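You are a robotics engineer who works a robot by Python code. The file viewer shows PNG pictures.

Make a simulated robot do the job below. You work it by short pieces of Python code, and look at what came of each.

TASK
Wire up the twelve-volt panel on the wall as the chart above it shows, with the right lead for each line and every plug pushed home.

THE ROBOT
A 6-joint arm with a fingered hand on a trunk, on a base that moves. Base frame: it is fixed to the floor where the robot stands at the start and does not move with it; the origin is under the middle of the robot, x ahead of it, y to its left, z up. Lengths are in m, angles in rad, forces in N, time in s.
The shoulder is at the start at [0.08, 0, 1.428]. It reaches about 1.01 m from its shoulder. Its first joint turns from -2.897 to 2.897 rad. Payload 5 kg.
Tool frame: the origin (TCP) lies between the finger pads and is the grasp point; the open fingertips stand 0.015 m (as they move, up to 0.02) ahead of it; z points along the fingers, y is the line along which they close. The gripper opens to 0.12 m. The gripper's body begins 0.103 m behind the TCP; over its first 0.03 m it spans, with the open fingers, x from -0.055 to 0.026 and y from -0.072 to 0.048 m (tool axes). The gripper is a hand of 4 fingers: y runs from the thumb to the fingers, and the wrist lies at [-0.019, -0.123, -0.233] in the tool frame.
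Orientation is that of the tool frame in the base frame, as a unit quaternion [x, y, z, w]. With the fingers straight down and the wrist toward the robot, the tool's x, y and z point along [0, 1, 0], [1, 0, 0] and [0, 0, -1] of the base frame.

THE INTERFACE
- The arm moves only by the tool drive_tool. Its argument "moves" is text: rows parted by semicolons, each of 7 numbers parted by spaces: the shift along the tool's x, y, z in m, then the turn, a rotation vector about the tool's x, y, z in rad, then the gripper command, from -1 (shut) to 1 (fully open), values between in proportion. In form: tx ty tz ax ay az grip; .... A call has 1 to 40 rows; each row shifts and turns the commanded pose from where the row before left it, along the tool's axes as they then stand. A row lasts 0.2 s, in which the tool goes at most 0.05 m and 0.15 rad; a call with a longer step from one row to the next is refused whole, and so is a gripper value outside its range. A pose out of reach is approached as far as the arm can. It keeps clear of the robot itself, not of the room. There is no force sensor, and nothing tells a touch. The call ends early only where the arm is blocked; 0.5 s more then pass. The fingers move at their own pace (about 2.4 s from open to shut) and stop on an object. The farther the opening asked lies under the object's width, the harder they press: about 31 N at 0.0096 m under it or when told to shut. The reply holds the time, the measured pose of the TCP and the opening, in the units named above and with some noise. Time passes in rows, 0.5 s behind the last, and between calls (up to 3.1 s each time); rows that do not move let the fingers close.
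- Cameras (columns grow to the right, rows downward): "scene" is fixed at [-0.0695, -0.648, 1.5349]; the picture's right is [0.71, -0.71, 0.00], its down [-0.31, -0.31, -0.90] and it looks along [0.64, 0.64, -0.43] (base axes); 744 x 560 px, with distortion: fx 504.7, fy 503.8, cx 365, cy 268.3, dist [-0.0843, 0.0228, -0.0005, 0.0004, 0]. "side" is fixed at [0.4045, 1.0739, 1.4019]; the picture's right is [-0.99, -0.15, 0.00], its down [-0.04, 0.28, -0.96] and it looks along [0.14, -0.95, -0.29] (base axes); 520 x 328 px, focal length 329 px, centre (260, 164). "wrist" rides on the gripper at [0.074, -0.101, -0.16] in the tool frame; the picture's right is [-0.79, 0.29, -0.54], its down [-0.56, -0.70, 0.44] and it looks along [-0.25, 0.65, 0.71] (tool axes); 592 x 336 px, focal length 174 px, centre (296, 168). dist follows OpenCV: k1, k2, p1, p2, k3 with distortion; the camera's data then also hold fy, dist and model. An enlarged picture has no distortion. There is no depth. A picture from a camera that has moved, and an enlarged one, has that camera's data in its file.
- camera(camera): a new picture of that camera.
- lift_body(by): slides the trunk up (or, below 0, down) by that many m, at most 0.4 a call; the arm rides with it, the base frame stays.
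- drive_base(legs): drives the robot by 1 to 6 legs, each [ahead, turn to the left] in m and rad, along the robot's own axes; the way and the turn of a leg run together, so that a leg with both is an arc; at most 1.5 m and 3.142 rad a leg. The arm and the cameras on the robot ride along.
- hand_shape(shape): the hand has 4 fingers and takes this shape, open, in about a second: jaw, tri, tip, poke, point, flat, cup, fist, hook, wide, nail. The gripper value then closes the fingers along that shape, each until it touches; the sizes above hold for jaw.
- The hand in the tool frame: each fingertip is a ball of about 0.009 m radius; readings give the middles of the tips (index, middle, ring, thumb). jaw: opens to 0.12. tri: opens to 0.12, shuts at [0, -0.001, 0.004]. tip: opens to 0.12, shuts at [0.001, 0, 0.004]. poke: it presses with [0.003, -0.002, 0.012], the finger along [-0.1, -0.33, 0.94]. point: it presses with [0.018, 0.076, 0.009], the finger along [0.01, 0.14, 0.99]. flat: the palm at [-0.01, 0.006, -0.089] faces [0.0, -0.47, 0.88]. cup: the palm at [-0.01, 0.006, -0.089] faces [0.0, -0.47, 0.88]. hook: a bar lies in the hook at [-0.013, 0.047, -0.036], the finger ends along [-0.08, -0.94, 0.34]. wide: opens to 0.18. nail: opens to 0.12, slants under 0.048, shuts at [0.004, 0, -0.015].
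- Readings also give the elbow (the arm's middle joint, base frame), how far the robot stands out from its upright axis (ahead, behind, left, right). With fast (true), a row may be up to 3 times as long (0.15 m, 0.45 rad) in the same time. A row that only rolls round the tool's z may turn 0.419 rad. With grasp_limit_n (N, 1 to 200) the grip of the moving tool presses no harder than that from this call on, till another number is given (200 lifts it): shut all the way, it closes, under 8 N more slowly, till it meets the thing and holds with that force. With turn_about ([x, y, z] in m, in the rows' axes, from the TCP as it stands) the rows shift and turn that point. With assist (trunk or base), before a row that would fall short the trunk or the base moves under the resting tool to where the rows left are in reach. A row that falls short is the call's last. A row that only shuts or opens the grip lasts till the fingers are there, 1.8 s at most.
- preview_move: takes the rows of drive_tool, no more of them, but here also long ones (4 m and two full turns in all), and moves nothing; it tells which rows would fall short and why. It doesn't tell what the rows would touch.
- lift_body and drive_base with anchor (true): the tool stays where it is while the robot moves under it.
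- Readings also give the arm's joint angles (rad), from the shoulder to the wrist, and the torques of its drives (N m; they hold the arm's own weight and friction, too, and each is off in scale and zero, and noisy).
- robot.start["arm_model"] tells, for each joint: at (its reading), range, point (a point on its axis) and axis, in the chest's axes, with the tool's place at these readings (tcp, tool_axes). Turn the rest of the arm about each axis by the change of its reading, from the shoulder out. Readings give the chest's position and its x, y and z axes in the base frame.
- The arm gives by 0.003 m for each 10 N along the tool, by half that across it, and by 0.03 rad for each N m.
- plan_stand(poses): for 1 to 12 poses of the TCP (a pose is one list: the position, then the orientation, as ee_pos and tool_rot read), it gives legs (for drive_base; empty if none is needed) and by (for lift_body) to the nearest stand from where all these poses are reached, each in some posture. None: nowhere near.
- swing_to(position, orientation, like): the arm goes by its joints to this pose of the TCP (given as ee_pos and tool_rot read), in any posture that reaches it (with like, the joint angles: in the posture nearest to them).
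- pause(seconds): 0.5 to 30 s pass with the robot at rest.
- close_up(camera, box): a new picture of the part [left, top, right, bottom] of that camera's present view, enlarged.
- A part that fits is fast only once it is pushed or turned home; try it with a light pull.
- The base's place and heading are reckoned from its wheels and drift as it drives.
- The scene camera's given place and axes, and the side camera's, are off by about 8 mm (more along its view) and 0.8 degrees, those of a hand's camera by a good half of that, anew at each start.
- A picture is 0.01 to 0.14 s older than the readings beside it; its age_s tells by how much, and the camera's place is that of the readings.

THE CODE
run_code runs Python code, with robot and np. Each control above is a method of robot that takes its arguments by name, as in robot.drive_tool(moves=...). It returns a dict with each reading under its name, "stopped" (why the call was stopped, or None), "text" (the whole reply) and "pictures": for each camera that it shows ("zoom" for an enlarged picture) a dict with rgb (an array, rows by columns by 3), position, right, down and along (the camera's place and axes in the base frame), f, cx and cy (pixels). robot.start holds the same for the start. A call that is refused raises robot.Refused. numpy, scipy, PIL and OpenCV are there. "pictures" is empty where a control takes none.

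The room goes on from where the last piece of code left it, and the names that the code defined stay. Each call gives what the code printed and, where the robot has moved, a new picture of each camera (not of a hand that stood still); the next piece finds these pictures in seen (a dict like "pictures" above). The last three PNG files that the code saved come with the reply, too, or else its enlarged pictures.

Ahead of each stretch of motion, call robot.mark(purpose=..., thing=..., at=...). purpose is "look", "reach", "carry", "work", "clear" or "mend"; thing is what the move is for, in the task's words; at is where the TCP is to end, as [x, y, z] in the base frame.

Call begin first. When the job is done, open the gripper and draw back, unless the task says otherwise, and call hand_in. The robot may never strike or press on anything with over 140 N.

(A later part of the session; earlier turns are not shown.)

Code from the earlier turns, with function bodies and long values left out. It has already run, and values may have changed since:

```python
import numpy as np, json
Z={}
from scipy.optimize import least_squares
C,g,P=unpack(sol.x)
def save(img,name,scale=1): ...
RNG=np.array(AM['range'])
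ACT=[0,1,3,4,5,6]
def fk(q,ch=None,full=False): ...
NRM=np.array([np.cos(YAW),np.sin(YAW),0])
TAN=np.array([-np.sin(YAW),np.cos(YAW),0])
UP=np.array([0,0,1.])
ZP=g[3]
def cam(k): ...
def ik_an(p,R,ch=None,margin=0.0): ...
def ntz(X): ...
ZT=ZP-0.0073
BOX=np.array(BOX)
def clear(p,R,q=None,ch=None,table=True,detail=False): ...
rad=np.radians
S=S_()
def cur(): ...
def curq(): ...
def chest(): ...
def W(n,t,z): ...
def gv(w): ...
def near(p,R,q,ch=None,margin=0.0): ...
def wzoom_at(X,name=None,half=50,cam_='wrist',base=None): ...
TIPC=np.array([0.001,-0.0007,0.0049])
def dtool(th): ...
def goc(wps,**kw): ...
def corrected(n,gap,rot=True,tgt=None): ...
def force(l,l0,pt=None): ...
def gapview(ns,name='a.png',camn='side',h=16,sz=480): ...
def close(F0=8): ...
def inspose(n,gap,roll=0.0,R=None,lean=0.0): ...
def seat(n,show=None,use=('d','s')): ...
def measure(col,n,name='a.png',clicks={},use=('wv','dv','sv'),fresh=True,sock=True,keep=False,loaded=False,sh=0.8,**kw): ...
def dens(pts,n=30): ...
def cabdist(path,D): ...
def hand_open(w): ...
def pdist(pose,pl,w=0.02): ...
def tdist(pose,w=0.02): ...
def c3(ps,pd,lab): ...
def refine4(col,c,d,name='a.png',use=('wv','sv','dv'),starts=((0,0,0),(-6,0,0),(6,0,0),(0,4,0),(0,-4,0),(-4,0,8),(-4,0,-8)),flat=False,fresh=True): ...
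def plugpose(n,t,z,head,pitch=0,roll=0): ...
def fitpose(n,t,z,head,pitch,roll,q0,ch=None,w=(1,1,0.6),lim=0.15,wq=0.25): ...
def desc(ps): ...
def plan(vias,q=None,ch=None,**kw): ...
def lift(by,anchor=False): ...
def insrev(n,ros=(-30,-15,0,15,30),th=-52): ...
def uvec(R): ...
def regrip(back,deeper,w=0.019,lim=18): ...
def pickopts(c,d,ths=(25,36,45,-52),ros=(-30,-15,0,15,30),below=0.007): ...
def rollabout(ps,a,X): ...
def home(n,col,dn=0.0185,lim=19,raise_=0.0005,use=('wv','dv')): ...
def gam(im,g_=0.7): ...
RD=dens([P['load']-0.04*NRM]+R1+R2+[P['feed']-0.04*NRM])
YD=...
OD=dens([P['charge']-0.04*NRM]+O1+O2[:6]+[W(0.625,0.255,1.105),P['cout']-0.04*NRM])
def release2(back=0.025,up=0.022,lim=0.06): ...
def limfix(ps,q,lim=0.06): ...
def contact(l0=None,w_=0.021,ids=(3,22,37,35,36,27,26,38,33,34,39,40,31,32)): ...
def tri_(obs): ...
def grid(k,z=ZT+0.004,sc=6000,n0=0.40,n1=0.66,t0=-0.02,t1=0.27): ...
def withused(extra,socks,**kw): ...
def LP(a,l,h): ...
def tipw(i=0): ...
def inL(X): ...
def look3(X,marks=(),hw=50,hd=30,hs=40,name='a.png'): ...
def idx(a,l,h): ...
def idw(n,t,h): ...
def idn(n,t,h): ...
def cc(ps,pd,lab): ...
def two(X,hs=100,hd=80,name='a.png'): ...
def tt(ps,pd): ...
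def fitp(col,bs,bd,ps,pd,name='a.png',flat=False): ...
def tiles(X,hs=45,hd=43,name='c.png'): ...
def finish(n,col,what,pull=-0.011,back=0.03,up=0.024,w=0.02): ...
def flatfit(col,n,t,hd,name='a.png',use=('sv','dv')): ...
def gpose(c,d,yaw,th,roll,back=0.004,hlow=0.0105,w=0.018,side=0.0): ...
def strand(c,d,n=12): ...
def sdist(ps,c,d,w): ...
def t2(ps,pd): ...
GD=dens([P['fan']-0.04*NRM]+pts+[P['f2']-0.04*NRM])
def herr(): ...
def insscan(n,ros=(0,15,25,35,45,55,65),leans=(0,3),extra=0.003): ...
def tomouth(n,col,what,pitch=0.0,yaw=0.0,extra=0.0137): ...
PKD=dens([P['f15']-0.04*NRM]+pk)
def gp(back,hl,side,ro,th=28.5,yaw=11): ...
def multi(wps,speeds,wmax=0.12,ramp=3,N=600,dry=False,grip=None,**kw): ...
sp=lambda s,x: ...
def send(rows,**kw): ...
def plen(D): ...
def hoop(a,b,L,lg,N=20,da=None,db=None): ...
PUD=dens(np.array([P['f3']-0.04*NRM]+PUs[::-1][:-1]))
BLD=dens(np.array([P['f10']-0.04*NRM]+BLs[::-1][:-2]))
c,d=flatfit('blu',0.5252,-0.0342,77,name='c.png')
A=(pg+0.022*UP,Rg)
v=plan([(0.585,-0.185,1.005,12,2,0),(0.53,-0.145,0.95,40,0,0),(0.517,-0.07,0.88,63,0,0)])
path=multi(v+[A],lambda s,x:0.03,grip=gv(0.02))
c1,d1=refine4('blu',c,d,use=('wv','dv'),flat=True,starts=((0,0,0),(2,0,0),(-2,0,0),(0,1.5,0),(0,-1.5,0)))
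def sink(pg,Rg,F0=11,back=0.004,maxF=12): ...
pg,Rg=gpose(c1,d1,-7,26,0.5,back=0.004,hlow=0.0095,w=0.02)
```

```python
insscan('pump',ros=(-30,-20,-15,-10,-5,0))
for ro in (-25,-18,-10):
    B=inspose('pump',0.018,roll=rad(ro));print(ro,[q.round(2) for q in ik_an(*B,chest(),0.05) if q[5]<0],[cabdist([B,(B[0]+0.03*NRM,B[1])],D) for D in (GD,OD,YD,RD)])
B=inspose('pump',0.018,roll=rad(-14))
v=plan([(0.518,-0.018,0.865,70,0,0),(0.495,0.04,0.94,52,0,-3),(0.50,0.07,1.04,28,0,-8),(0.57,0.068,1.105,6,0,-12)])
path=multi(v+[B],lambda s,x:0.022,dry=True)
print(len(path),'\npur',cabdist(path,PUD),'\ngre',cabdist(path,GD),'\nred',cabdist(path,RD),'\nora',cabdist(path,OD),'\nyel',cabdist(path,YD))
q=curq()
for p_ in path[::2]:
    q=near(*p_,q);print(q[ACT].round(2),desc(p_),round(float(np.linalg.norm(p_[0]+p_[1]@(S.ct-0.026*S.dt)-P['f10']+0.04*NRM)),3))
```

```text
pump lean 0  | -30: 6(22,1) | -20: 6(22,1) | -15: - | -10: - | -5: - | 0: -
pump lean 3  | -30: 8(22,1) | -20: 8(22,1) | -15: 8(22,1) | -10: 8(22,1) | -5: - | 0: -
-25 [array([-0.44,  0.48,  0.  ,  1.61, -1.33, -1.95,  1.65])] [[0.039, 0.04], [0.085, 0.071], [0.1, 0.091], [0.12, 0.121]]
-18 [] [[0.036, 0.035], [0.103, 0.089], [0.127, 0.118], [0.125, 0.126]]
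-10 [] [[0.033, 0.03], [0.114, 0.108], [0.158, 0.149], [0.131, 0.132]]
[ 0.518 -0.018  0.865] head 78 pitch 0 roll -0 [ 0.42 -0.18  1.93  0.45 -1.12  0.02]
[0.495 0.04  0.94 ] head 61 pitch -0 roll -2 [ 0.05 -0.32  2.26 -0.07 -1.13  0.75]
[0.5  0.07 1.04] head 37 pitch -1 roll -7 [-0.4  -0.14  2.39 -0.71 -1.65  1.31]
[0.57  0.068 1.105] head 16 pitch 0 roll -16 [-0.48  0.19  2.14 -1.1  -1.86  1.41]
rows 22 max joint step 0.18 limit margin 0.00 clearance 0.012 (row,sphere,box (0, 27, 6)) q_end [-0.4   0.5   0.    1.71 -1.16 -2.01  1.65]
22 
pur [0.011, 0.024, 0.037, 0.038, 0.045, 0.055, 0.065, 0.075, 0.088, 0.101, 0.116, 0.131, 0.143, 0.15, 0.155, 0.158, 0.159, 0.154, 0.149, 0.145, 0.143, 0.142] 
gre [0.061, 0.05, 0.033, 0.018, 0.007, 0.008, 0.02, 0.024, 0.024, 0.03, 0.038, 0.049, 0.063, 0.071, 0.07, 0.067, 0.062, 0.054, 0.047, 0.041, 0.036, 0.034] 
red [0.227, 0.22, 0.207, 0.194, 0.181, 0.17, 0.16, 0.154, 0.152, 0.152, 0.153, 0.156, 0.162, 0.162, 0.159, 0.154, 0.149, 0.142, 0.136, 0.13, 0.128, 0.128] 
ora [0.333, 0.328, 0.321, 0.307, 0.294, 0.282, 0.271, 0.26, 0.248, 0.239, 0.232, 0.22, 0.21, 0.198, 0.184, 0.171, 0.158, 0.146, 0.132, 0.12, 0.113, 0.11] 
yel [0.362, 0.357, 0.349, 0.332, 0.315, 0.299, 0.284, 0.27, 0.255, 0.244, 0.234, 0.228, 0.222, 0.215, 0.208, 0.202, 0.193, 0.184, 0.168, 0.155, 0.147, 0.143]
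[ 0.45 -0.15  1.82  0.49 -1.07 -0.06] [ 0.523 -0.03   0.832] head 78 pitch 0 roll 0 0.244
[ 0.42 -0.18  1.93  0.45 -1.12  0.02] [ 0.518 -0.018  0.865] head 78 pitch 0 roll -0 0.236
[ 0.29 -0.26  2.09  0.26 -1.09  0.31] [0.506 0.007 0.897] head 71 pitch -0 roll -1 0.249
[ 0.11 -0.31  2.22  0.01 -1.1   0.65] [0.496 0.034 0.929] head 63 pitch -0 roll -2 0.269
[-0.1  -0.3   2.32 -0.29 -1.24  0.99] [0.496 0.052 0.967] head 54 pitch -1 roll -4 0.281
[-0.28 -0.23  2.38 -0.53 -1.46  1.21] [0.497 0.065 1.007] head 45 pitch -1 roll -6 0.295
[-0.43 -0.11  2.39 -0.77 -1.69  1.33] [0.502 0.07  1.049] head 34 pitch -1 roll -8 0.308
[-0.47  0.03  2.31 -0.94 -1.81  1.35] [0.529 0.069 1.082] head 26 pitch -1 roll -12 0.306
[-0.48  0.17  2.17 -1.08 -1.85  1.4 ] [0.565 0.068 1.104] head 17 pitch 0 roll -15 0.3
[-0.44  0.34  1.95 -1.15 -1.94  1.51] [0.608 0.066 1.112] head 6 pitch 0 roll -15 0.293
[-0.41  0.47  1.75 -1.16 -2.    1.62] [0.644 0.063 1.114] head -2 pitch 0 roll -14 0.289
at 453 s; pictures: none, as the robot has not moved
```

```python
from scipy.spatial import cKDTree
from scipy.interpolate import CubicSpline
print(RNG[ACT].round(2))
def boxd(c,rr,B=None):
    B=BOX if B is None else B
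    c=np.c_[c@NRM,c@TAN,c[:,2]];d=np.maximum(np.maximum(B[None,:,0::2]-c[:,None],c[:,None]-B[None,:,1::2]),0)
    return (np.linalg.norm(d,axis=2)-rr[:,None]).min(1)
def optpath(qs,cabs,K=7,M=22,mc=0.025,mb=0.02,q2=-0.21,held=True,anchor=None,reach=0.34,w_open=0.008,pit=(-4,20),wrot=0.12,pull=None,nfev=40):
    """qs: list of start, guesses, end joint vectors; returns waypoints"""
    ch=chest();Q=np.array([q[ACT] for q in qs]);tr=cKDTree(np.vstack(cabs));H,r=hand_open(w_open)
    sk=np.linspace(0,1,K+2);X0=CubicSpline(np.linspace(0,1,len(Q)),Q,bc_type='natural')(sk);Bm=CubicSpline(sk,np.eye(K+2),bc_type='natural')(np.linspace(0,1,M+1))
    def st(qa):
        q=qs[0].copy();q[ACT]=qa;p,R,pts,_=fk(q,ch,True);c=np.vstack([p+H@R.T,[pts[2]+(pts[4]-pts[2])*s for s in (0.25,.5,.75)]]);rr=np.r_[r,.07,.06,.055]
        X=p+R@S.ct;d=R@S.dt
        if held: c=np.vstack([c,X+0.02*d,X]);rr=np.r_[rr,.004,.007]
        return p,R,X,d,tr.query(c)[0]-rr,boxd(c,rr)
    e0,e1=st(Q[0]),st(Q[-1]);s=np.linspace(0,1,M+1)
    def res(x):
        Qd=Bm@np.vstack([Q[0],x.reshape(K,6),Q[-1]]);E=[st(q) for q in Qd];X=np.array([e[2] for e in E]);out=[]
        for i,e in enumerate(E[1:-1],1):
            a=min(1,s[i]/0.2);b=min(1,(1-s[i])/0.2)
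            for k,m in ((4,mc),(5,mb)):
                lim=np.minimum(np.minimum(m,e0[k]+a*m),e1[k]+b*m);out.append(np.maximum(lim-e[k],0)*25)
            pt=np.degrees(np.arcsin(e[3][2]))
            out.append([max(q2-Qd[i,1],0)*10,(max(pit[0]-pt,0)+max(pt-pit[1],0))*0.03*held,0 if anchor is None else max(np.linalg.norm(e[2]-0.026*e[3]-anchor)-reach,0)*20])
            out.append((np.maximum(RNG[ACT,0]+0.08-Qd[i],0)+np.maximum(Qd[i]-RNG[ACT,1]+0.08,0))*10)
        out+=[np.diff(X,axis=0).ravel()*5,np.diff(X,2,axis=0).ravel()*20,np.diff(Qd,axis=0).ravel()*wrot*4,np.diff(Qd,2,axis=0).ravel()*2]
        if pull is not None: out.append(pull(s,X,E))
        return np.concatenate(out)
    sol=least_squares(res,X0[1:-1].ravel(),max_nfev=nfev);Qd=Bm@np.vstack([Q[0],sol.x.reshape(K,6),Q[-1]]);w=[]
    for i,qa in enumerate(Qd):
        e=st(qa)
        if i%2==0: print(qa.round(2),desc(e[:2]),'cab %.0f(%d) box %.0f(%d)'%(e[4].min()*1000,e[4].argmin(),e[5].min()*1000,e[5].argmin()))
        if 0<i<M and i%2==0: w.append(e[:2])
    return w
B=inspose('pump',0.018,roll=rad(-25));qB=[q for q in ik_an(*B,chest(),0.05) if q[5]<0][0]
q=curq();qs=[q]
for vv in [(0.525,0.02,0.87,60,0,0),(0.53,0.08,0.94,35,0,-5),(0.53,0.09,1.04,20,0,-15),(0.58,0.07,1.105,6,0,-22)]:
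    q,_=fitpose(*vv,q);qs.append(q)
import time;t0=time.time()
v=optpath(qs+[qB],[GD,RD,OD,YD,PUD],anchor=P['f10']-0.04*NRM,mc=0.022);print(time.time()-t0)
```

```text
[[-2.86  2.86]
 [-1.15  2.16]
 [ 0.03  2.57]
 [-2.86  2.86]
 [-2.01  2.01]
 [-3.    3.  ]]
[ 0.45 -0.15  1.8   0.48 -1.05 -0.05] [ 0.524 -0.033  0.825] head 78 pitch -0 roll 1 cab 4(22) box -1(45)
[ 0.33 -0.18  1.92  0.32 -1.11  0.17] [ 0.519 -0.004  0.851] head 75 pitch -2 roll 3 cab 31(30) box 24(45)
[ 0.2  -0.2   2.02  0.16 -1.16  0.39] [0.516 0.024 0.874] head 72 pitch -3 roll 4 cab 25(7) box 48(45)
[ 0.07 -0.21  2.1   0.01 -1.21  0.62] [0.514 0.05  0.897] head 67 pitch -4 roll 4 cab 23(8) box 70(45)
[-0.06 -0.2   2.16 -0.15 -1.27  0.82] [0.517 0.073 0.921] head 62 pitch -4 roll 3 cab 22(8) box 94(45)
[-0.19 -0.16  2.19 -0.31 -1.36  1.01] [0.525 0.089 0.947] head 56 pitch -4 roll 0 cab 25(24) box 88(25)
[-0.29 -0.1   2.2  -0.48 -1.45  1.16] [0.54  0.098 0.973] head 49 pitch -4 roll -3 cab 22(25) box 81(25)
[-0.37 -0.02  2.16 -0.66 -1.56  1.29] [0.56  0.098 1.001] head 40 pitch -4 roll -6 cab 33(33) box 77(27)
[-0.42  0.09  2.08 -0.84 -1.68  1.4 ] [0.583 0.092 1.028] head 29 pitch -4 roll -10 cab 42(25) box 72(44)
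[-0.45  0.22  1.96 -1.02 -1.79  1.49] [0.606 0.084 1.056] head 18 pitch -3 roll -15 cab 35(25) box 55(25)
[-0.46  0.35  1.79 -1.18 -1.88  1.57] [0.629 0.074 1.085] head 6 pitch -2 roll -20 cab 36(25) box 40(44)
[-0.44  0.48  1.61 -1.33 -1.95  1.65] [0.651 0.063 1.114] head -4 pitch -0 roll -25 cab 39(27) box 18(44)
29.581806421279907
at 453 s; pictures: none, as the robot has not moved
```

```python
robot.mark(purpose='carry',thing='blue lead: second plug to PUMP',at=B[0].round(3).tolist())
S.L0=S.log[-1]
v0=[(S.cmd[0]+0.012*UP+0.003*TAN,S.cmd[1])]
path=multi(v0+v+[B],lambda s,x:0.02,grasp_limit_n=13)
f=measure('blu','pump')
```

```text
rows 22 max joint step 0.14 limit margin 0.06 clearance 0.012 (row,sphere,box (0, 27, 6)) q_end [-0.44  0.48  0.    1.61 -1.33 -1.95  1.65]
t=457.8 ntz [0.6483 0.0569 1.105 ] open 0.0058 err mm [ 0.   0.8 -0.4] rot [-5.  1. -7.] tips [0.0051, 0.0114, -0.0146] [0.0039, -0.0159, -0.0162]
landmark f3 [ 0.1 -0.5] [88]
landmark f2 [-0.1 -2. ] [62]
landmark fan [-0.7 -1. ] [86]
landmark f10 [ 0.9 -0.8] [103]
socket in wrist view (array([5. , 4.6]), 0.56) others ['f3_p', 'f2_p', 'fan_p', 'f10_p']
dir [ 0.999 -0.027  0.042] hand err [0.9 0.2 0.8] n [88, 28, 23] sd tip [0.11 0.33 0.15] tip-sock mm [-16.2  -0.4   0.2]
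plug centre from tips mm: along 5.2 side -0.7 below 6.5 tips apart 27.4 tilt 24.2
at 458 s; pictures: scene, wrist, side, a.png
```

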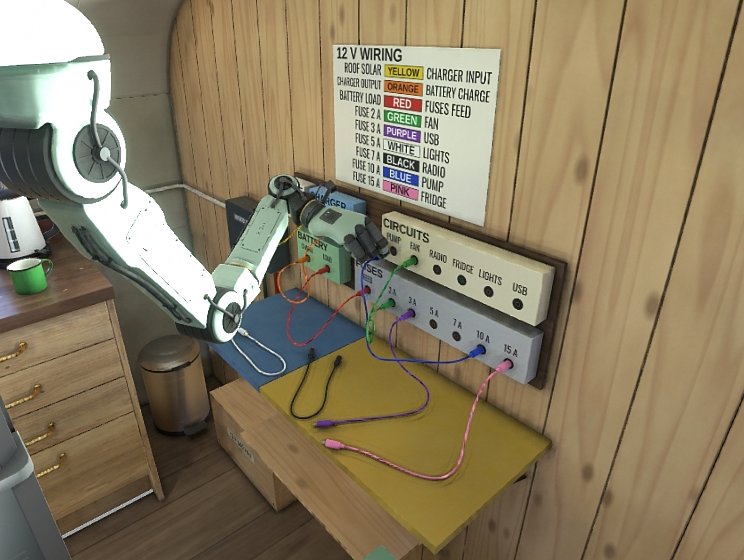

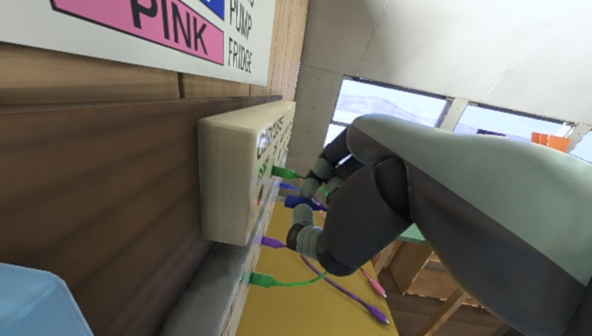

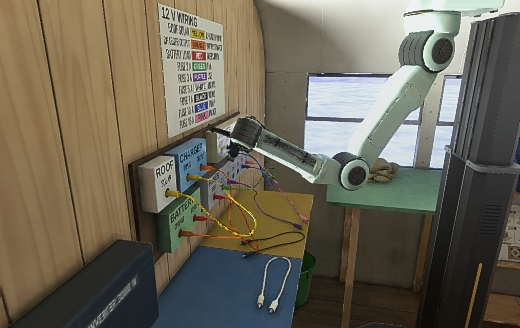

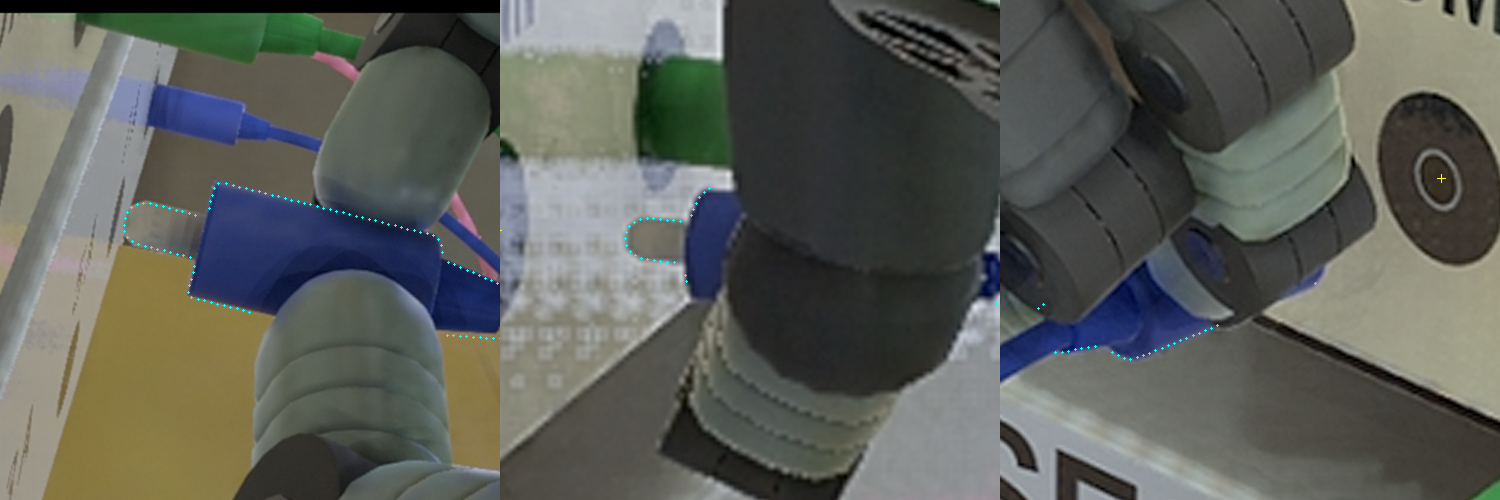

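```python
T=corrected('pump',0.002,tgt=NRM+np.tan(rad(0.7))*UP)
for dn in (0,0.017): print(near(T[0]+dn*NRM,T[1],curq()).round(2),clear(T[0]+dn*NRM,T[1],near(T[0]+dn*NRM,T[1],curq()),chest(),detail=True))
f=tomouth('pump','blu','blue lead: push the plug into PUMP',pitch=0.7)
```

```text
[-0.43  0.5   0.    1.58 -1.3  -1.92  1.62] (np.float64(0.023582004871091255), (np.int64(22), np.int64(1)))
[-0.41  0.54  0.    1.52 -1.29 -1.9   1.64] (np.float64(0.00658200487109124), (np.int64(22), np.int64(1)))
q [-0.43  0.5   0.    1.58 -1.3  -1.92  1.62] clear at home (np.float64(0.00988200487109121), (np.int64(22), np.int64(1)))
rows 2 max joint step 0.02 limit margin 0.07 clearance 0.024 (row,sphere,box (1, 22, 1)) q_end [-0.43  0.5   0.    1.58 -1.3  -1.92  1.62]
t=458.6 ntz [0.664  0.0571 1.1057] open 0.0058 err mm [ 1.5  1.3 -0.3] rot [-3.  0. -8.] tips [0.0051, 0.0114, -0.0146] [0.0039, -0.0159, -0.0162]
landmark f3 [0.4 0.1] [74]
landmark f2 [ 0.2 -1.1] [73]
socket in wrist view (array([3.4, 5.4]), 0.33) others ['f3_p', 'f2_p']
dir [ 1.    -0.     0.011] hand err [0.7 0.1 0.9] n [89, 29, 23, 91, 29, 23] sd tip [0.11 0.26 0.12] tip-sock mm [-1.7 -0.1 -0.1]
plug centre from tips mm: along 5.2 side -0.5 below 6.8 tips apart 27.4 tilt 24.3
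at 459 s; pictures: scene, wrist, side, a.png
```

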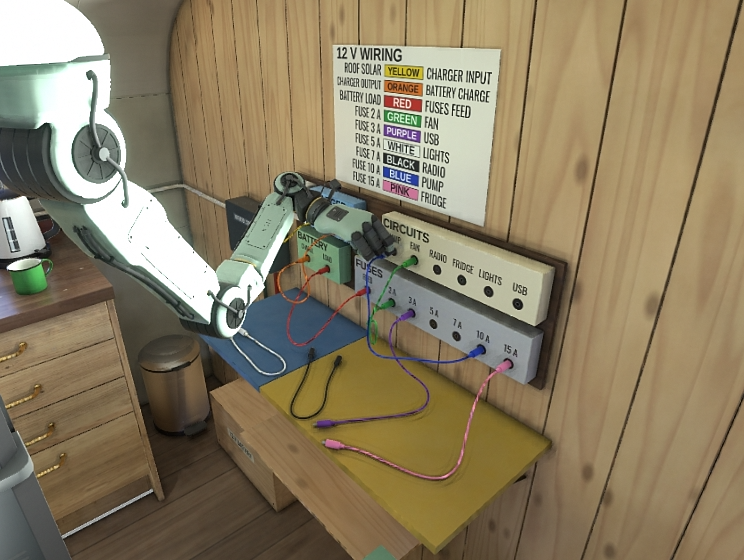

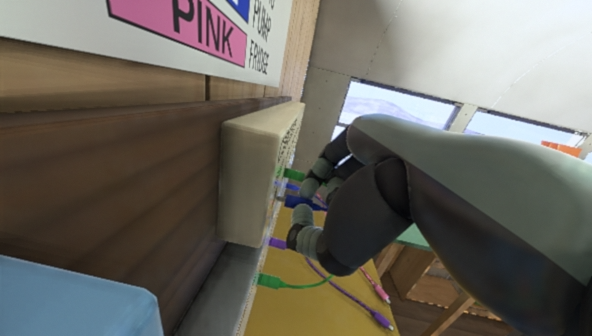

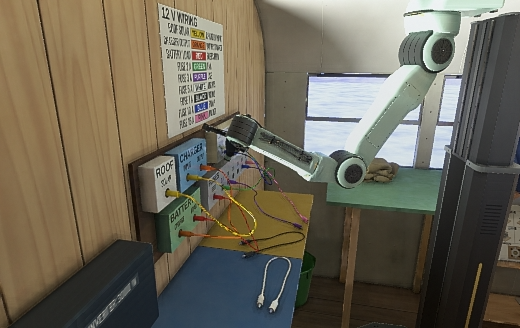

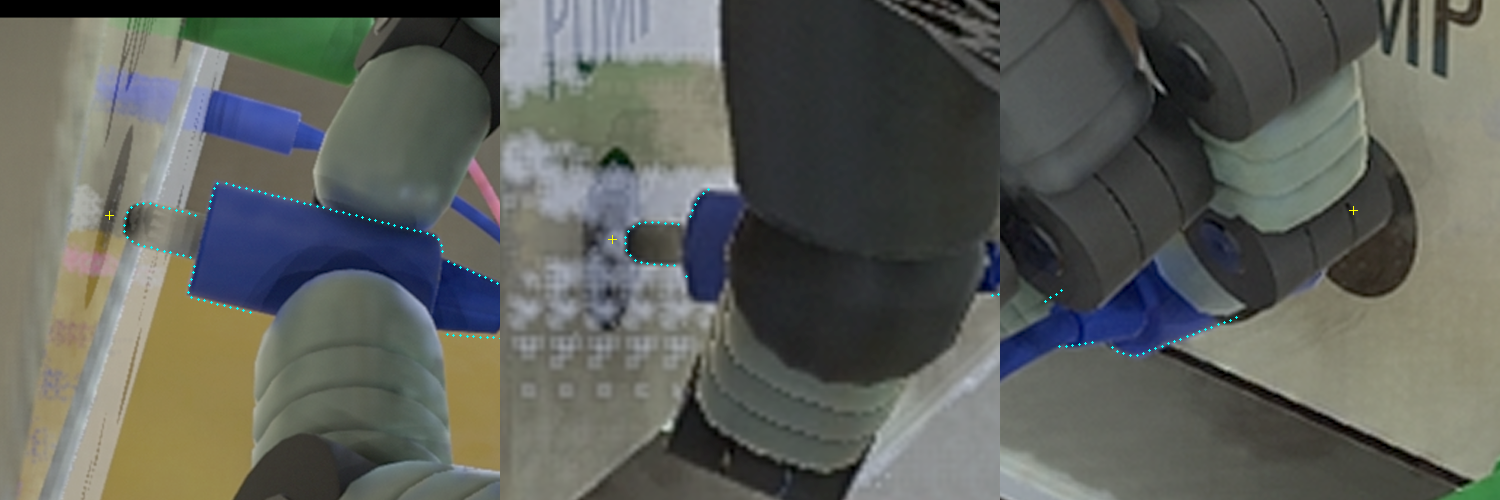

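```python
f=home('pump','blu',dn=0.0175)
wzoom_at(P['pump'],'wv',half=22);save(gam(Z['wv']['rgb']),'c.png',1.5)
```

```text
rows 7 max joint step 0.01 limit margin 0.09 clearance 0.004 (row,sphere,box (6, 22, 1)) q_end [-0.41  0.55  0.    1.51 -1.29 -1.9   1.65]
t=460.3 ntz [0.6802 0.0582 1.1062] open 0.0054 err mm [-1.4  2.3 -0.4] rot [-4. -4. -5.] tips [0.0051, 0.0114, -0.0146] [-0.0001, -0.0148, -0.0171]
force [ 9.9 -1.7  1.1]
others []
dir [ 1.    -0.001 -0.009] hand err [-0.1 -0.3  1. ] n [46, 7] sd tip [0.51 1.86 1.19] tip-sock mm [10.9  1.2 -0. ]
plug centre from tips mm: along 4.1 side -1.1 below 5.9 tips apart 26.8 tilt 25.5
at 460 s; pictures: scene, wrist, side, b.png, a.png, c.png
```

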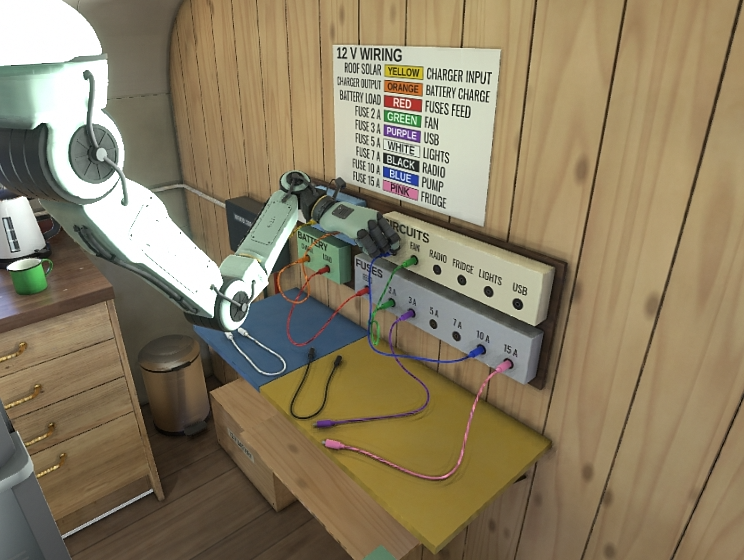

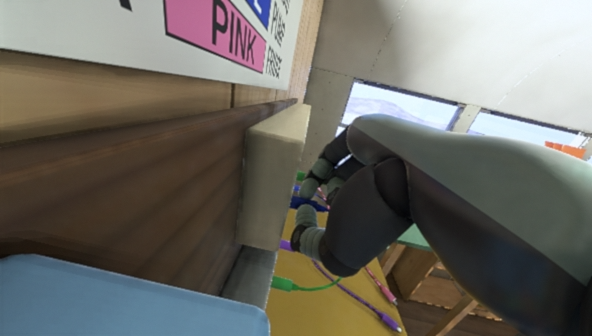

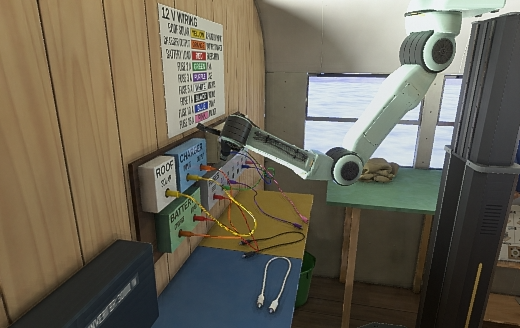

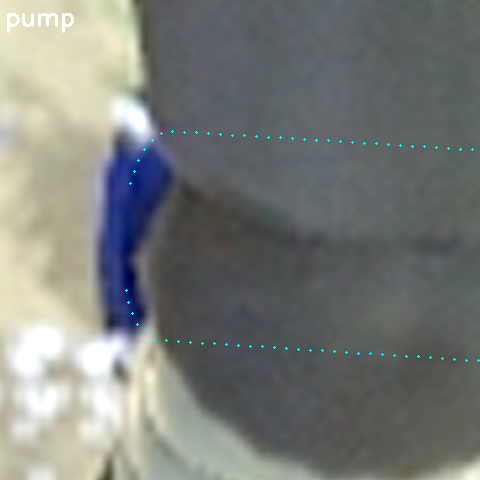

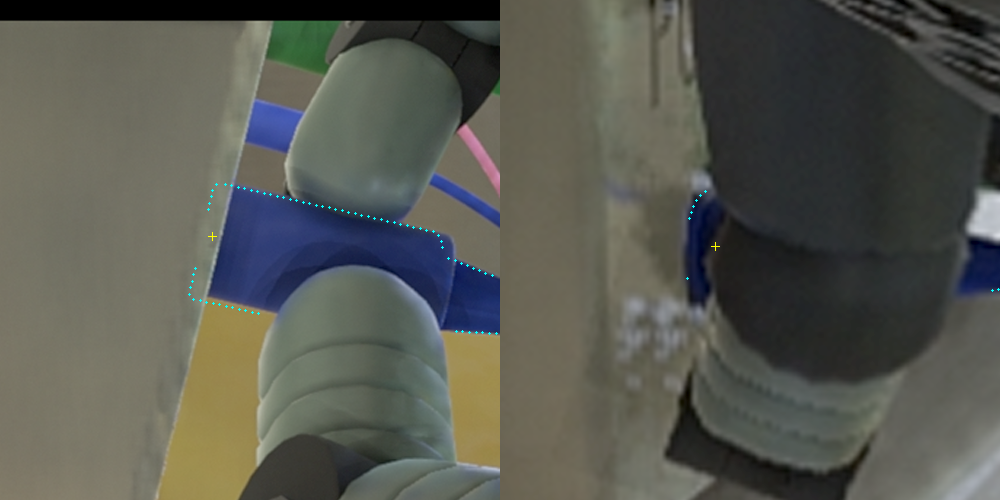

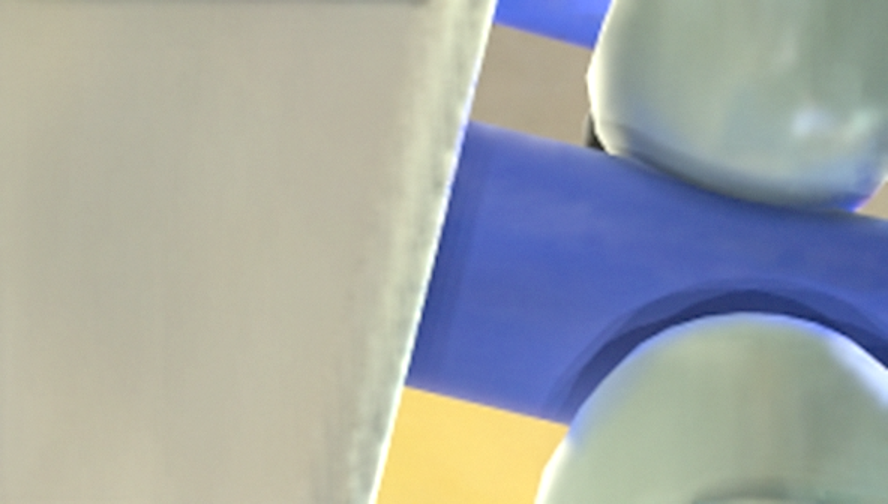

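```python
S.dt=cur()[1].T@NRM;S.ct=cur()[1].T@(P['pump']-0.014*NRM-cur()[0]);print(S.dt,S.ct)
print(finish('pump','blu','blue lead in PUMP',pull=-0.009,w=0.018))
```

```text
[ 0.8998 -0.1132  0.4214] [ 0.0028 -0.0004 -0.009 ]
rows 4 max joint step 0.01 limit margin 0.10 clearance 0.007 (row,sphere,box (0, 22, 1)) q_end [-0.42  0.53  0.    1.54 -1.29 -1.91  1.63]
t=461.4 ntz [0.6777 0.0568 1.1053] open 0.0051 err mm [ 5.   0.8 -1.3] rot [-2. -5. -2.] tips [0.0045, 0.0102, -0.0141] [0.0016, -0.0153, -0.0174]
pull force [-6.1 -2.4  0.3]
turned by 1.4
rows 4 max joint step 0.05 limit margin 0.06 clearance 0.016 (row,sphere,box (0, 22, 1)) q_end [-0.46  0.49  0.    1.67 -1.35 -1.95  1.55]
t=464.2 ntz [0.6454 0.0665 1.1278] open 0.0197 err mm [ 2.4  0.5 -0.7] rot [  1.   4. -11.] tips [0.0041, 0.0186, -0.0143] [0.0033, -0.0193, -0.0161]
(np.float64(0.62), array([0.997, 0.05 , 0.051]), [60, 71])
True
at 464 s; pictures: scene, wrist, side, b.png
```

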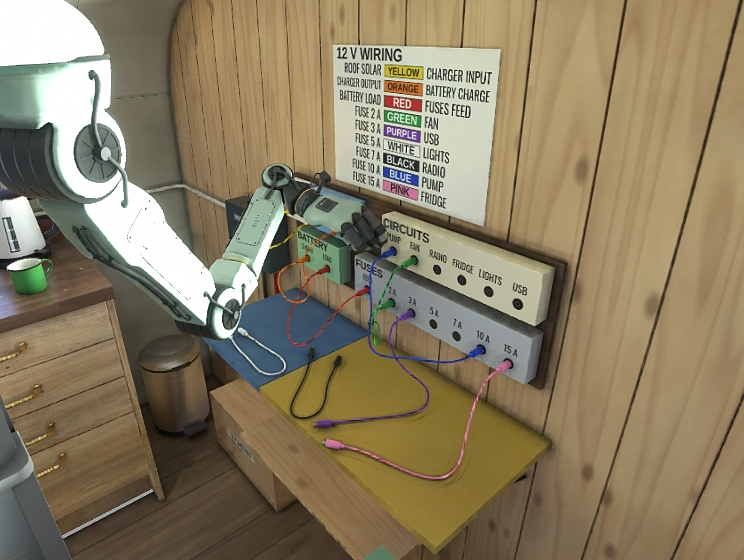

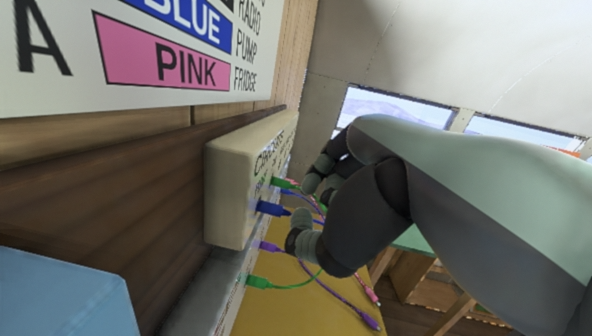

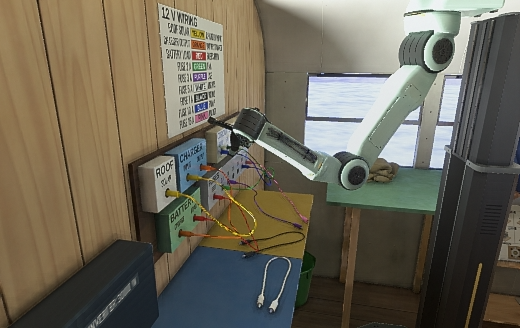

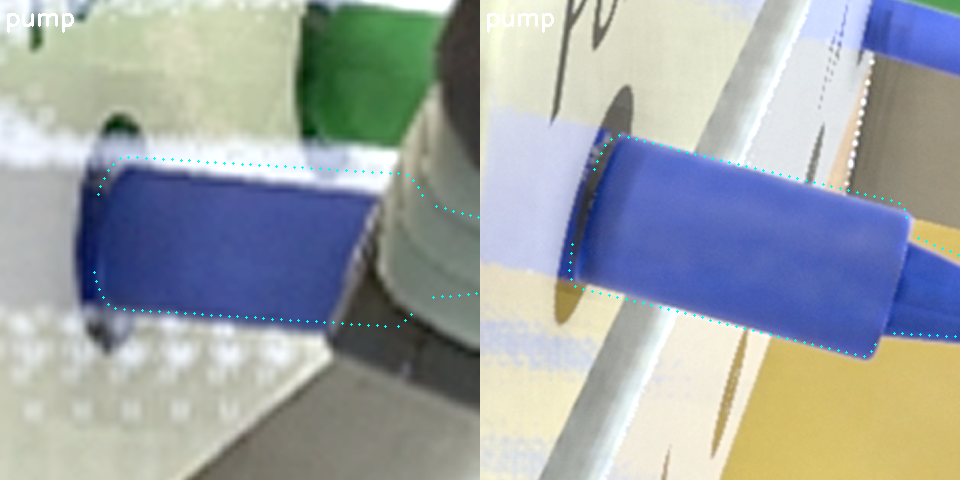

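```python
for n in ('pump','fan','f2','f3','f10','f15','feed'):
    print(n,seat(n))
gapview(['pump','fan','f10'],name='c.png',camn='scene',h=22)
two(W(0.56,-0.06,0.95),hs=130,hd=75)
```

```text
pump (np.float64(0.63), array([0.997, 0.049, 0.052]), [60, 71])
fan (np.float64(-0.1), array([0.998, 0.02 , 0.064]), [28, 80])
f2 (np.float64(-0.21), array([ 0.999, -0.005,  0.047]), [65, 89])
f3 (np.float64(-0.33), array([ 0.998, -0.019,  0.06 ]), [81, 92])
f10 (np.float64(-0.57), array([ 0.998, -0.057,  0.016]), [101, 88])
f15 (np.float64(0.02), array([ 0.999, -0.041,  0.031]), [79, 86])
feed (np.float64(-1.24), array([0.999, 0.003, 0.051]), [102, 92])
at 464 s; pictures: c.png, a.png, b.png
```

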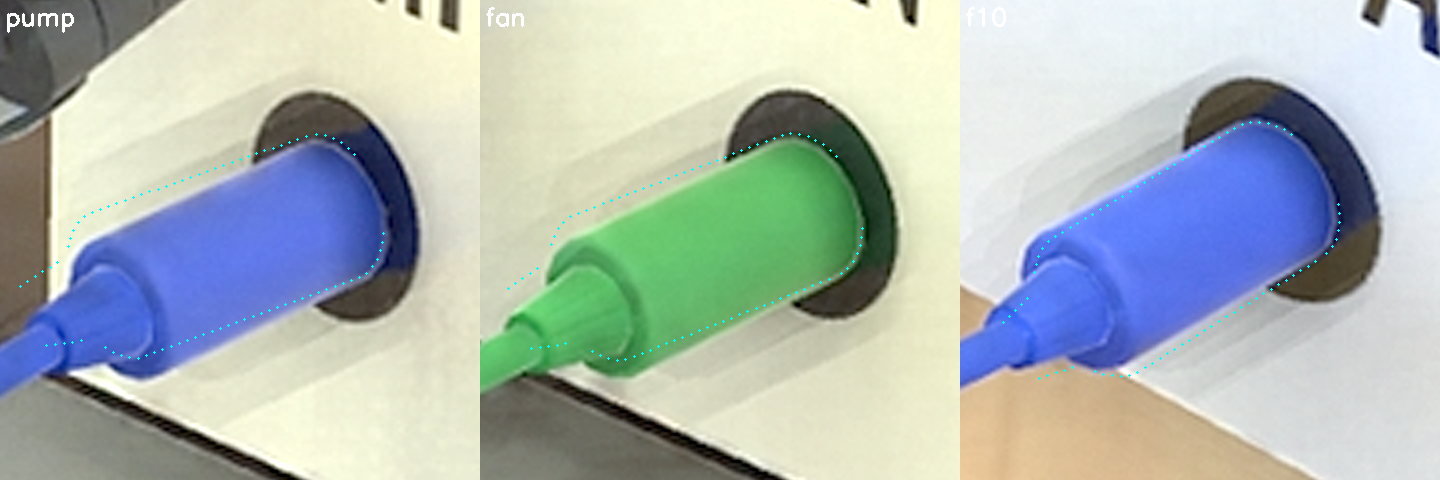

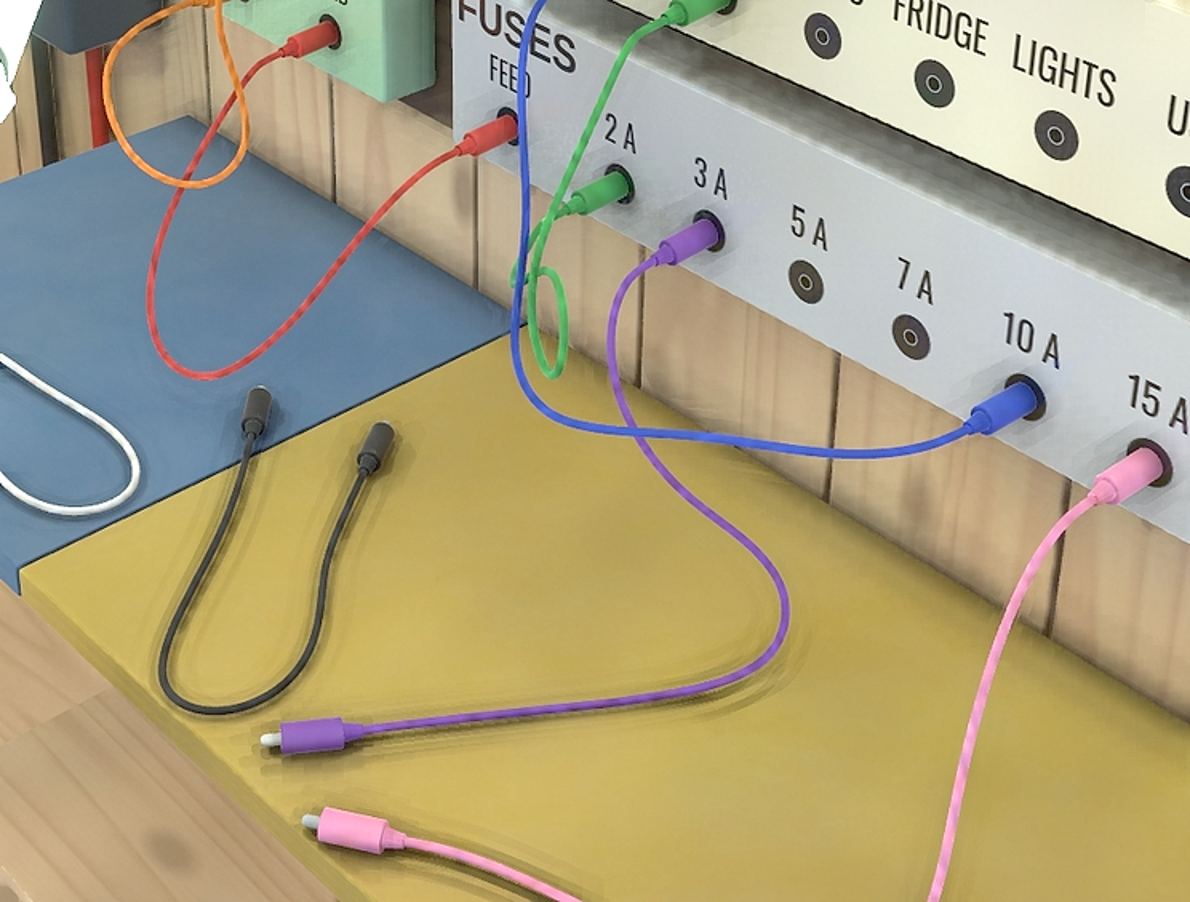

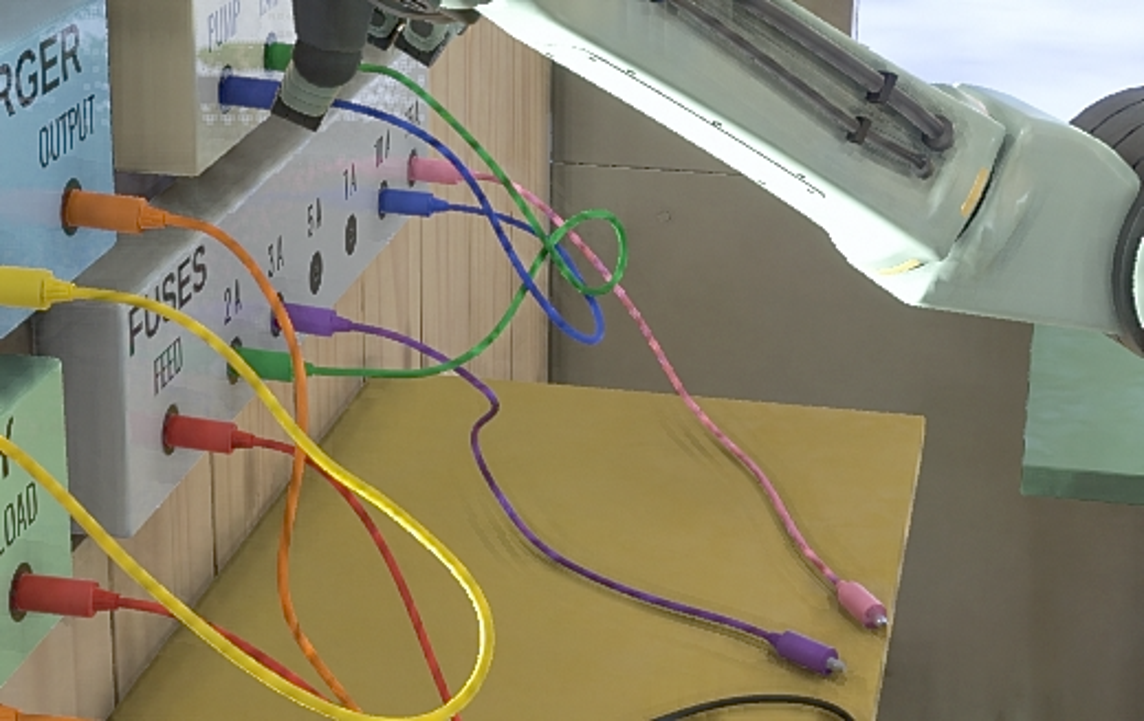

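```python
vs=[cam('sv'),cam('dv')]
BH=cc([(965,430),(900,450),(830,453),(740,442),(650,433),(580,425),(535,402),(517,350),(520,270),(526,180),(524,90),(538,5)],[(445,208),(490,214),(525,225),(560,255),(588,295),(602,325),(592,341),(565,328),(530,285),(500,230),(470,180),(430,140),(380,113),(335,103)],'bluehoop')
BLD=dens(np.array([P['f10']-0.04*NRM]+BH+[P['pump']-0.04*NRM]))
def ontable(ps,k='sv',s=1.6,h=0.0025):
    v=cam(k);out=[]
    for u in ps:
        d_=v['along']+(u[0]/s-v['cx'])/v['f']*v['right']+(u[1]/s-v['cy'])/v['f']*v['down'];out.append(v['position']+d_*(ZT+h-v['position'][2])/d_[2])
    return np.array(out)
BKs=ontable([(372,470),(345,515),(325,570),(318,630),(295,680),(255,705),(210,711),(172,695),(163,660),(180,605),(215,545),(240,485),(250,435)])
print([ntz(x)[:2].round(3).tolist() for x in BKs]);BKD=dens(BKs)
print(ntz(ontable([(312,736)],h=0.007)[0]),ntz(ontable([(355,830)],h=0.007)[0]))
cp,dp=flatfit('pur',0.432,-0.015,150,name='a.png')
ck,dk=flatfit('pin',0.412,-0.088,118,name='b.png')
```

```text
bluehoop [[655, -190, 164, np.float64(0.2)], [622, -181, 164, np.float64(0.0)], [600, -162, 163, np.float64(0.2)], [592, -118, 148, np.float64(0.3)], [571, -83, 145, np.float64(0.0)], [552, -59, 145, np.float64(0.1)], [544, -38, 151, np.float64(1.2)], [542, -27, 173, np.float64(0.1)], [568, 0, 192, np.float64(0.2)], [582, 12, 229, np.float64(0.2)], [599, 33, 262, np.float64(0.3)], [629, 57, 288, np.float64(0.0)]]
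[[0.58, 0.131], [0.545, 0.11], [0.51, 0.081], [0.48, 0.047], [0.45, 0.026], [0.426, 0.024], [0.408, 0.035], [0.401, 0.056], [0.411, 0.079], [0.44, 0.107], [0.48, 0.134], [0.519, 0.167], [0.549, 0.201]]
[ 0.4308 -0.0133  0.8265] [ 0.4102 -0.0713  0.8265]
at [ 0.4307 -0.0136  0.8265] moved [-1.3  1.4  0. ] heading 143.4 pitch 0.3 n [129, 82] wrist offs [ 0. -0.]
at [ 0.4155 -0.0923  0.8261] moved [ 3.5 -4.3 -0.4] heading 117.9 pitch -0.9 n [25, 37] wrist offs [-0.  0.]
at 464 s; pictures: a.png, b.png
```

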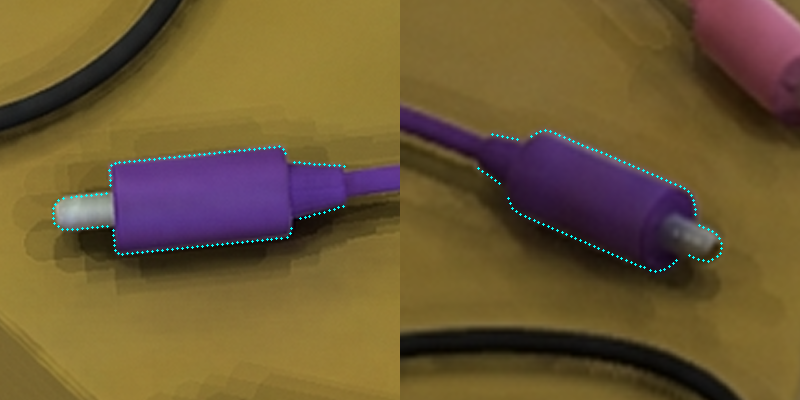

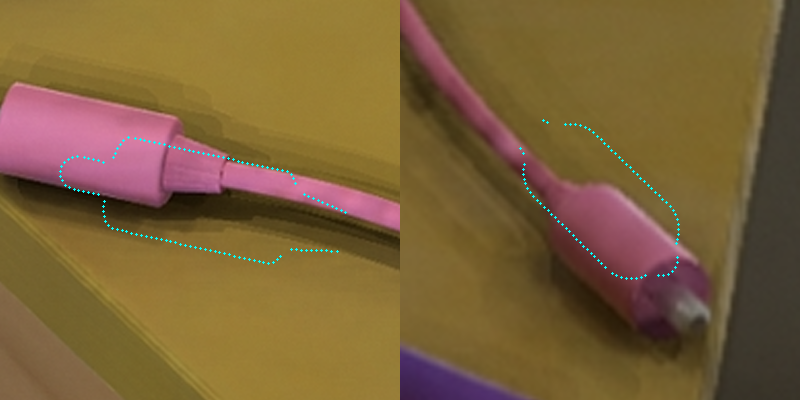

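```python
ck,dk=flatfit('pin',0.4102,-0.0713,118,name='b.png')
for yaw in (0,-8,-15):
  for roll in (-2,2,6):
    pg,Rg=gpose(cp,dp,yaw,26,roll,back=0.004,hlow=0.0095,w=0.02)
    H,r=hand_open(0.02);Hw=pg+H@Rg.T;PK=np.array([ck+s*dk for s in np.linspace(-0.014,0.014,8)]);D=np.linalg.norm(Hw[:,None]-PK[None],axis=2).min(1)-r-0.007
    D1=np.linalg.norm(Hw-(ck+0.021*dk),axis=1)-r-0.003;D2=np.linalg.norm(Hw[:,None]-BKD[None],axis=2).min(1)-r-0.0025
    print(yaw,roll,[q[ACT].round(2) for q in ik_an(pg,Rg,chest(),0.05) if q[5]<0],D.argmin(),(D.min()*1000).round(1),(D1.min()*1000).round(1),D2.argmin(),(D2.min()*1000).round(1))
```

```text
at [ 0.4091 -0.0715  0.8267] moved [-1.1 -0.2  0.2] heading 118.5 pitch -0.1 n [124, 61] wrist offs [-0. -0.]
0 -2 [array([ 0.53,  0.12,  1.48,  0.77, -1.88, -1.18])] 22 -4.5 4.5 27 8.2
0 2 [array([ 0.5 ,  0.12,  1.51,  0.71, -1.89, -1.13])] 22 -0.9 7.1 27 7.2
0 6 [array([ 0.47,  0.13,  1.53,  0.65, -1.9 , -1.09])] 22 3.3 10.5 27 6.5
-8 -2 [array([ 0.56,  0.07,  1.54,  0.79, -1.81, -1.09])] 22 -6.8 -0.8 27 11.4
-8 2 [array([ 0.53,  0.08,  1.57,  0.73, -1.82, -1.04])] 22 -2.7 2.7 27 10.5
-8 6 [array([ 0.5 ,  0.09,  1.58,  0.67, -1.84, -0.99])] 22 1.8 6.9 27 10.0
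-15 -2 [array([ 0.59,  0.02,  1.6 ,  0.8 , -1.75, -1.01])] 22 -6.5 -3.8 27 14.6
-15 2 [array([ 0.55,  0.03,  1.62,  0.74, -1.76, -0.96])] 22 -2.6 0.5 27 14.0
-15 6 [array([ 0.52,  0.04,  1.63,  0.68, -1.78, -0.91])] 22 1.9 5.1 27 13.5
at 464 s; pictures: b.png
```

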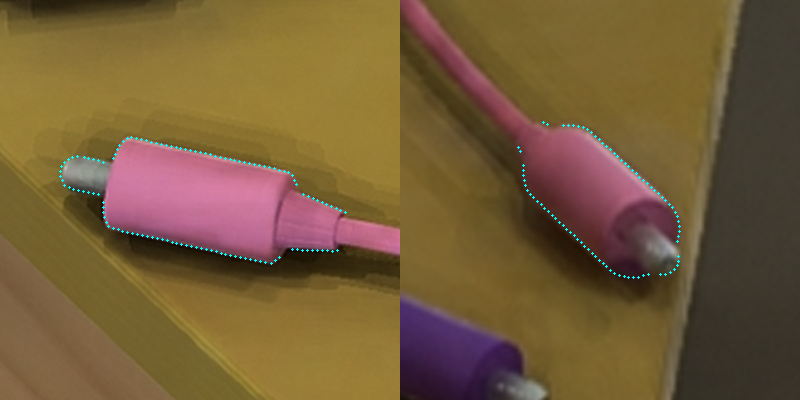

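```python
for yaw in (0,5):
  for roll in (3,4.5,6):
   for side in (0,-0.002):
    pg,Rg=gpose(cp,dp,yaw,26,roll,back=0.004,hlow=0.0095,w=0.02,side=side)
    H,r=hand_open(0.02);Hw=pg+H@Rg.T;D2=np.linalg.norm(Hw[:,None]-BKD[None],axis=2).min(1)-r-0.0025
    print(yaw,roll,side,[q[ACT].round(2) for q in ik_an(pg,Rg,chest(),0.05) if q[5]<0],pdist((pg,Rg),(ck,dk)),(D2.min()*1000).round(1),((Hw[[35,36],2]-ZT)*1000).round(1))
S.th=rad(26);S.dt=dtool(S.th);S.ct=TIPC+0.004*S.dt+0.005*np.array([-np.sin(S.th),0,np.cos(S.th)])
pg,Rg=gpose(cp,dp,0,26,4.5,back=0.004,hlow=0.0095,w=0.02,side=-0.0015);A=(pg+0.022*UP,Rg);qA=[q for q in ik_an(*A,chest(),0.05) if q[5]<0][0]
q=curq();qs=[q]
for vv in [(0.55,0.06,1.13,20,0,-20),(0.47,0.0,1.08,60,0,-10),(0.44,-0.02,0.96,115,0,0)]:
    q,_=fitpose(*vv,q);qs.append(q)
v=optpath(qs+[qA],[GD,RD,OD,YD,PUD,BLD,PKD],held=False,w_open=0.02,mc=0.03)
```

```text
0 3 0 [array([ 0.49,  0.13,  1.51,  0.7 , -1.89, -1.12])] (0.0, 22) 7.0 [ 9.5 12.6]
0 3 -0.002 [array([ 0.49,  0.13,  1.51,  0.7 , -1.89, -1.12])] (1.2, 22) 6.1 [ 9.5 12.6]
0 4.5 0 [array([ 0.48,  0.13,  1.52,  0.67, -1.89, -1.1 ])] (1.6, 22) 6.8 [ 9.5 13.6]
0 4.5 -0.002 [array([ 0.48,  0.13,  1.52,  0.67, -1.89, -1.1 ])] (2.7, 22) 5.8 [ 9.5 13.6]
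0 6 0 [array([ 0.47,  0.13,  1.53,  0.65, -1.9 , -1.09])] (3.3, 22) 6.5 [ 9.5 14.7]
0 6 -0.002 [array([ 0.46,  0.13,  1.53,  0.65, -1.9 , -1.08])] (4.3, 22) 5.5 [ 9.5 14.7]
5 3 0 [array([ 0.47,  0.15,  1.48,  0.68, -1.93, -1.18])] (1.5, 22) 5.4 [ 9.5 12.6]
5 3 -0.002 [array([ 0.47,  0.15,  1.48,  0.68, -1.92, -1.18])] (2.7, 22) 4.3 [ 9.5 12.6]
5 4.5 0 [array([ 0.46,  0.15,  1.49,  0.66, -1.93, -1.16])] (3.0, 22) 5.1 [ 9.5 13.6]
5 4.5 -0.002 [array([ 0.46,  0.15,  1.49,  0.66, -1.93, -1.16])] (4.1, 22) 4.0 [ 9.5 13.6]
5 6 0 [array([ 0.45,  0.16,  1.49,  0.64, -1.93, -1.15])] (4.6, 22) 4.9 [ 9.5 14.7]
5 6 -0.002 [array([ 0.44,  0.16,  1.49,  0.64, -1.93, -1.14])] (5.6, 22) 3.7 [ 9.5 14.7]
[-0.46  0.5   1.65 -1.35 -1.96  1.56] [0.645 0.071 1.138] head -9 pitch 2 roll -26 cab 28(36) box 23(36)
[-0.47  0.38  1.86 -1.29 -1.91  1.31] [0.612 0.067 1.127] head 1 pitch -5 roll -26 cab 29(35) box 39(35)
[-0.47  0.28  2.04 -1.18 -1.88  1.07] [0.581 0.062 1.11 ] head 13 pitch -14 roll -25 cab 32(35) box 61(35)
[-0.44  0.19  2.17 -1.02 -1.86  0.83] [0.551 0.058 1.085] head 26 pitch -24 roll -21 cab 31(27) box 74(25)
[-0.38  0.11  2.25 -0.84 -1.86  0.58] [0.523 0.054 1.057] head 42 pitch -33 roll -14 cab 31(25) box 87(25)
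[-0.3   0.06  2.29 -0.64 -1.86  0.34] [0.499 0.05  1.025] head 62 pitch -39 roll -3 cab 32(25) box 103(8)
[-0.2   0.02  2.29 -0.41 -1.86  0.09] [0.478 0.044 0.993] head 85 pitch -41 roll 10 cab 37(25) box 114(25)
[-0.08 -0.01  2.24 -0.19 -1.86 -0.16] [0.459 0.037 0.959] head 105 pitch -36 roll 20 cab 31(16) box 127(25)
[ 0.05 -0.01  2.16  0.04 -1.87 -0.4 ] [0.445 0.029 0.927] head 121 pitch -28 roll 24 cab 30(16) box 97(35)
[ 0.2   0.    2.03  0.27 -1.89 -0.63] [0.434 0.018 0.897] head 131 pitch -18 roll 22 cab 34(15) box 66(35)
[ 0.34  0.05  1.83  0.49 -1.91 -0.85] [0.431 0.004 0.87 ] head 138 pitch -8 roll 15 cab 30(2) box 41(35)
[ 0.48  0.13  1.58  0.69 -1.94 -1.06] [ 0.431 -0.013  0.848] head 143 pitch -0 roll 4 cab 26(34) box 22(35)
at 464 s; pictures: none, as the robot has not moved
```

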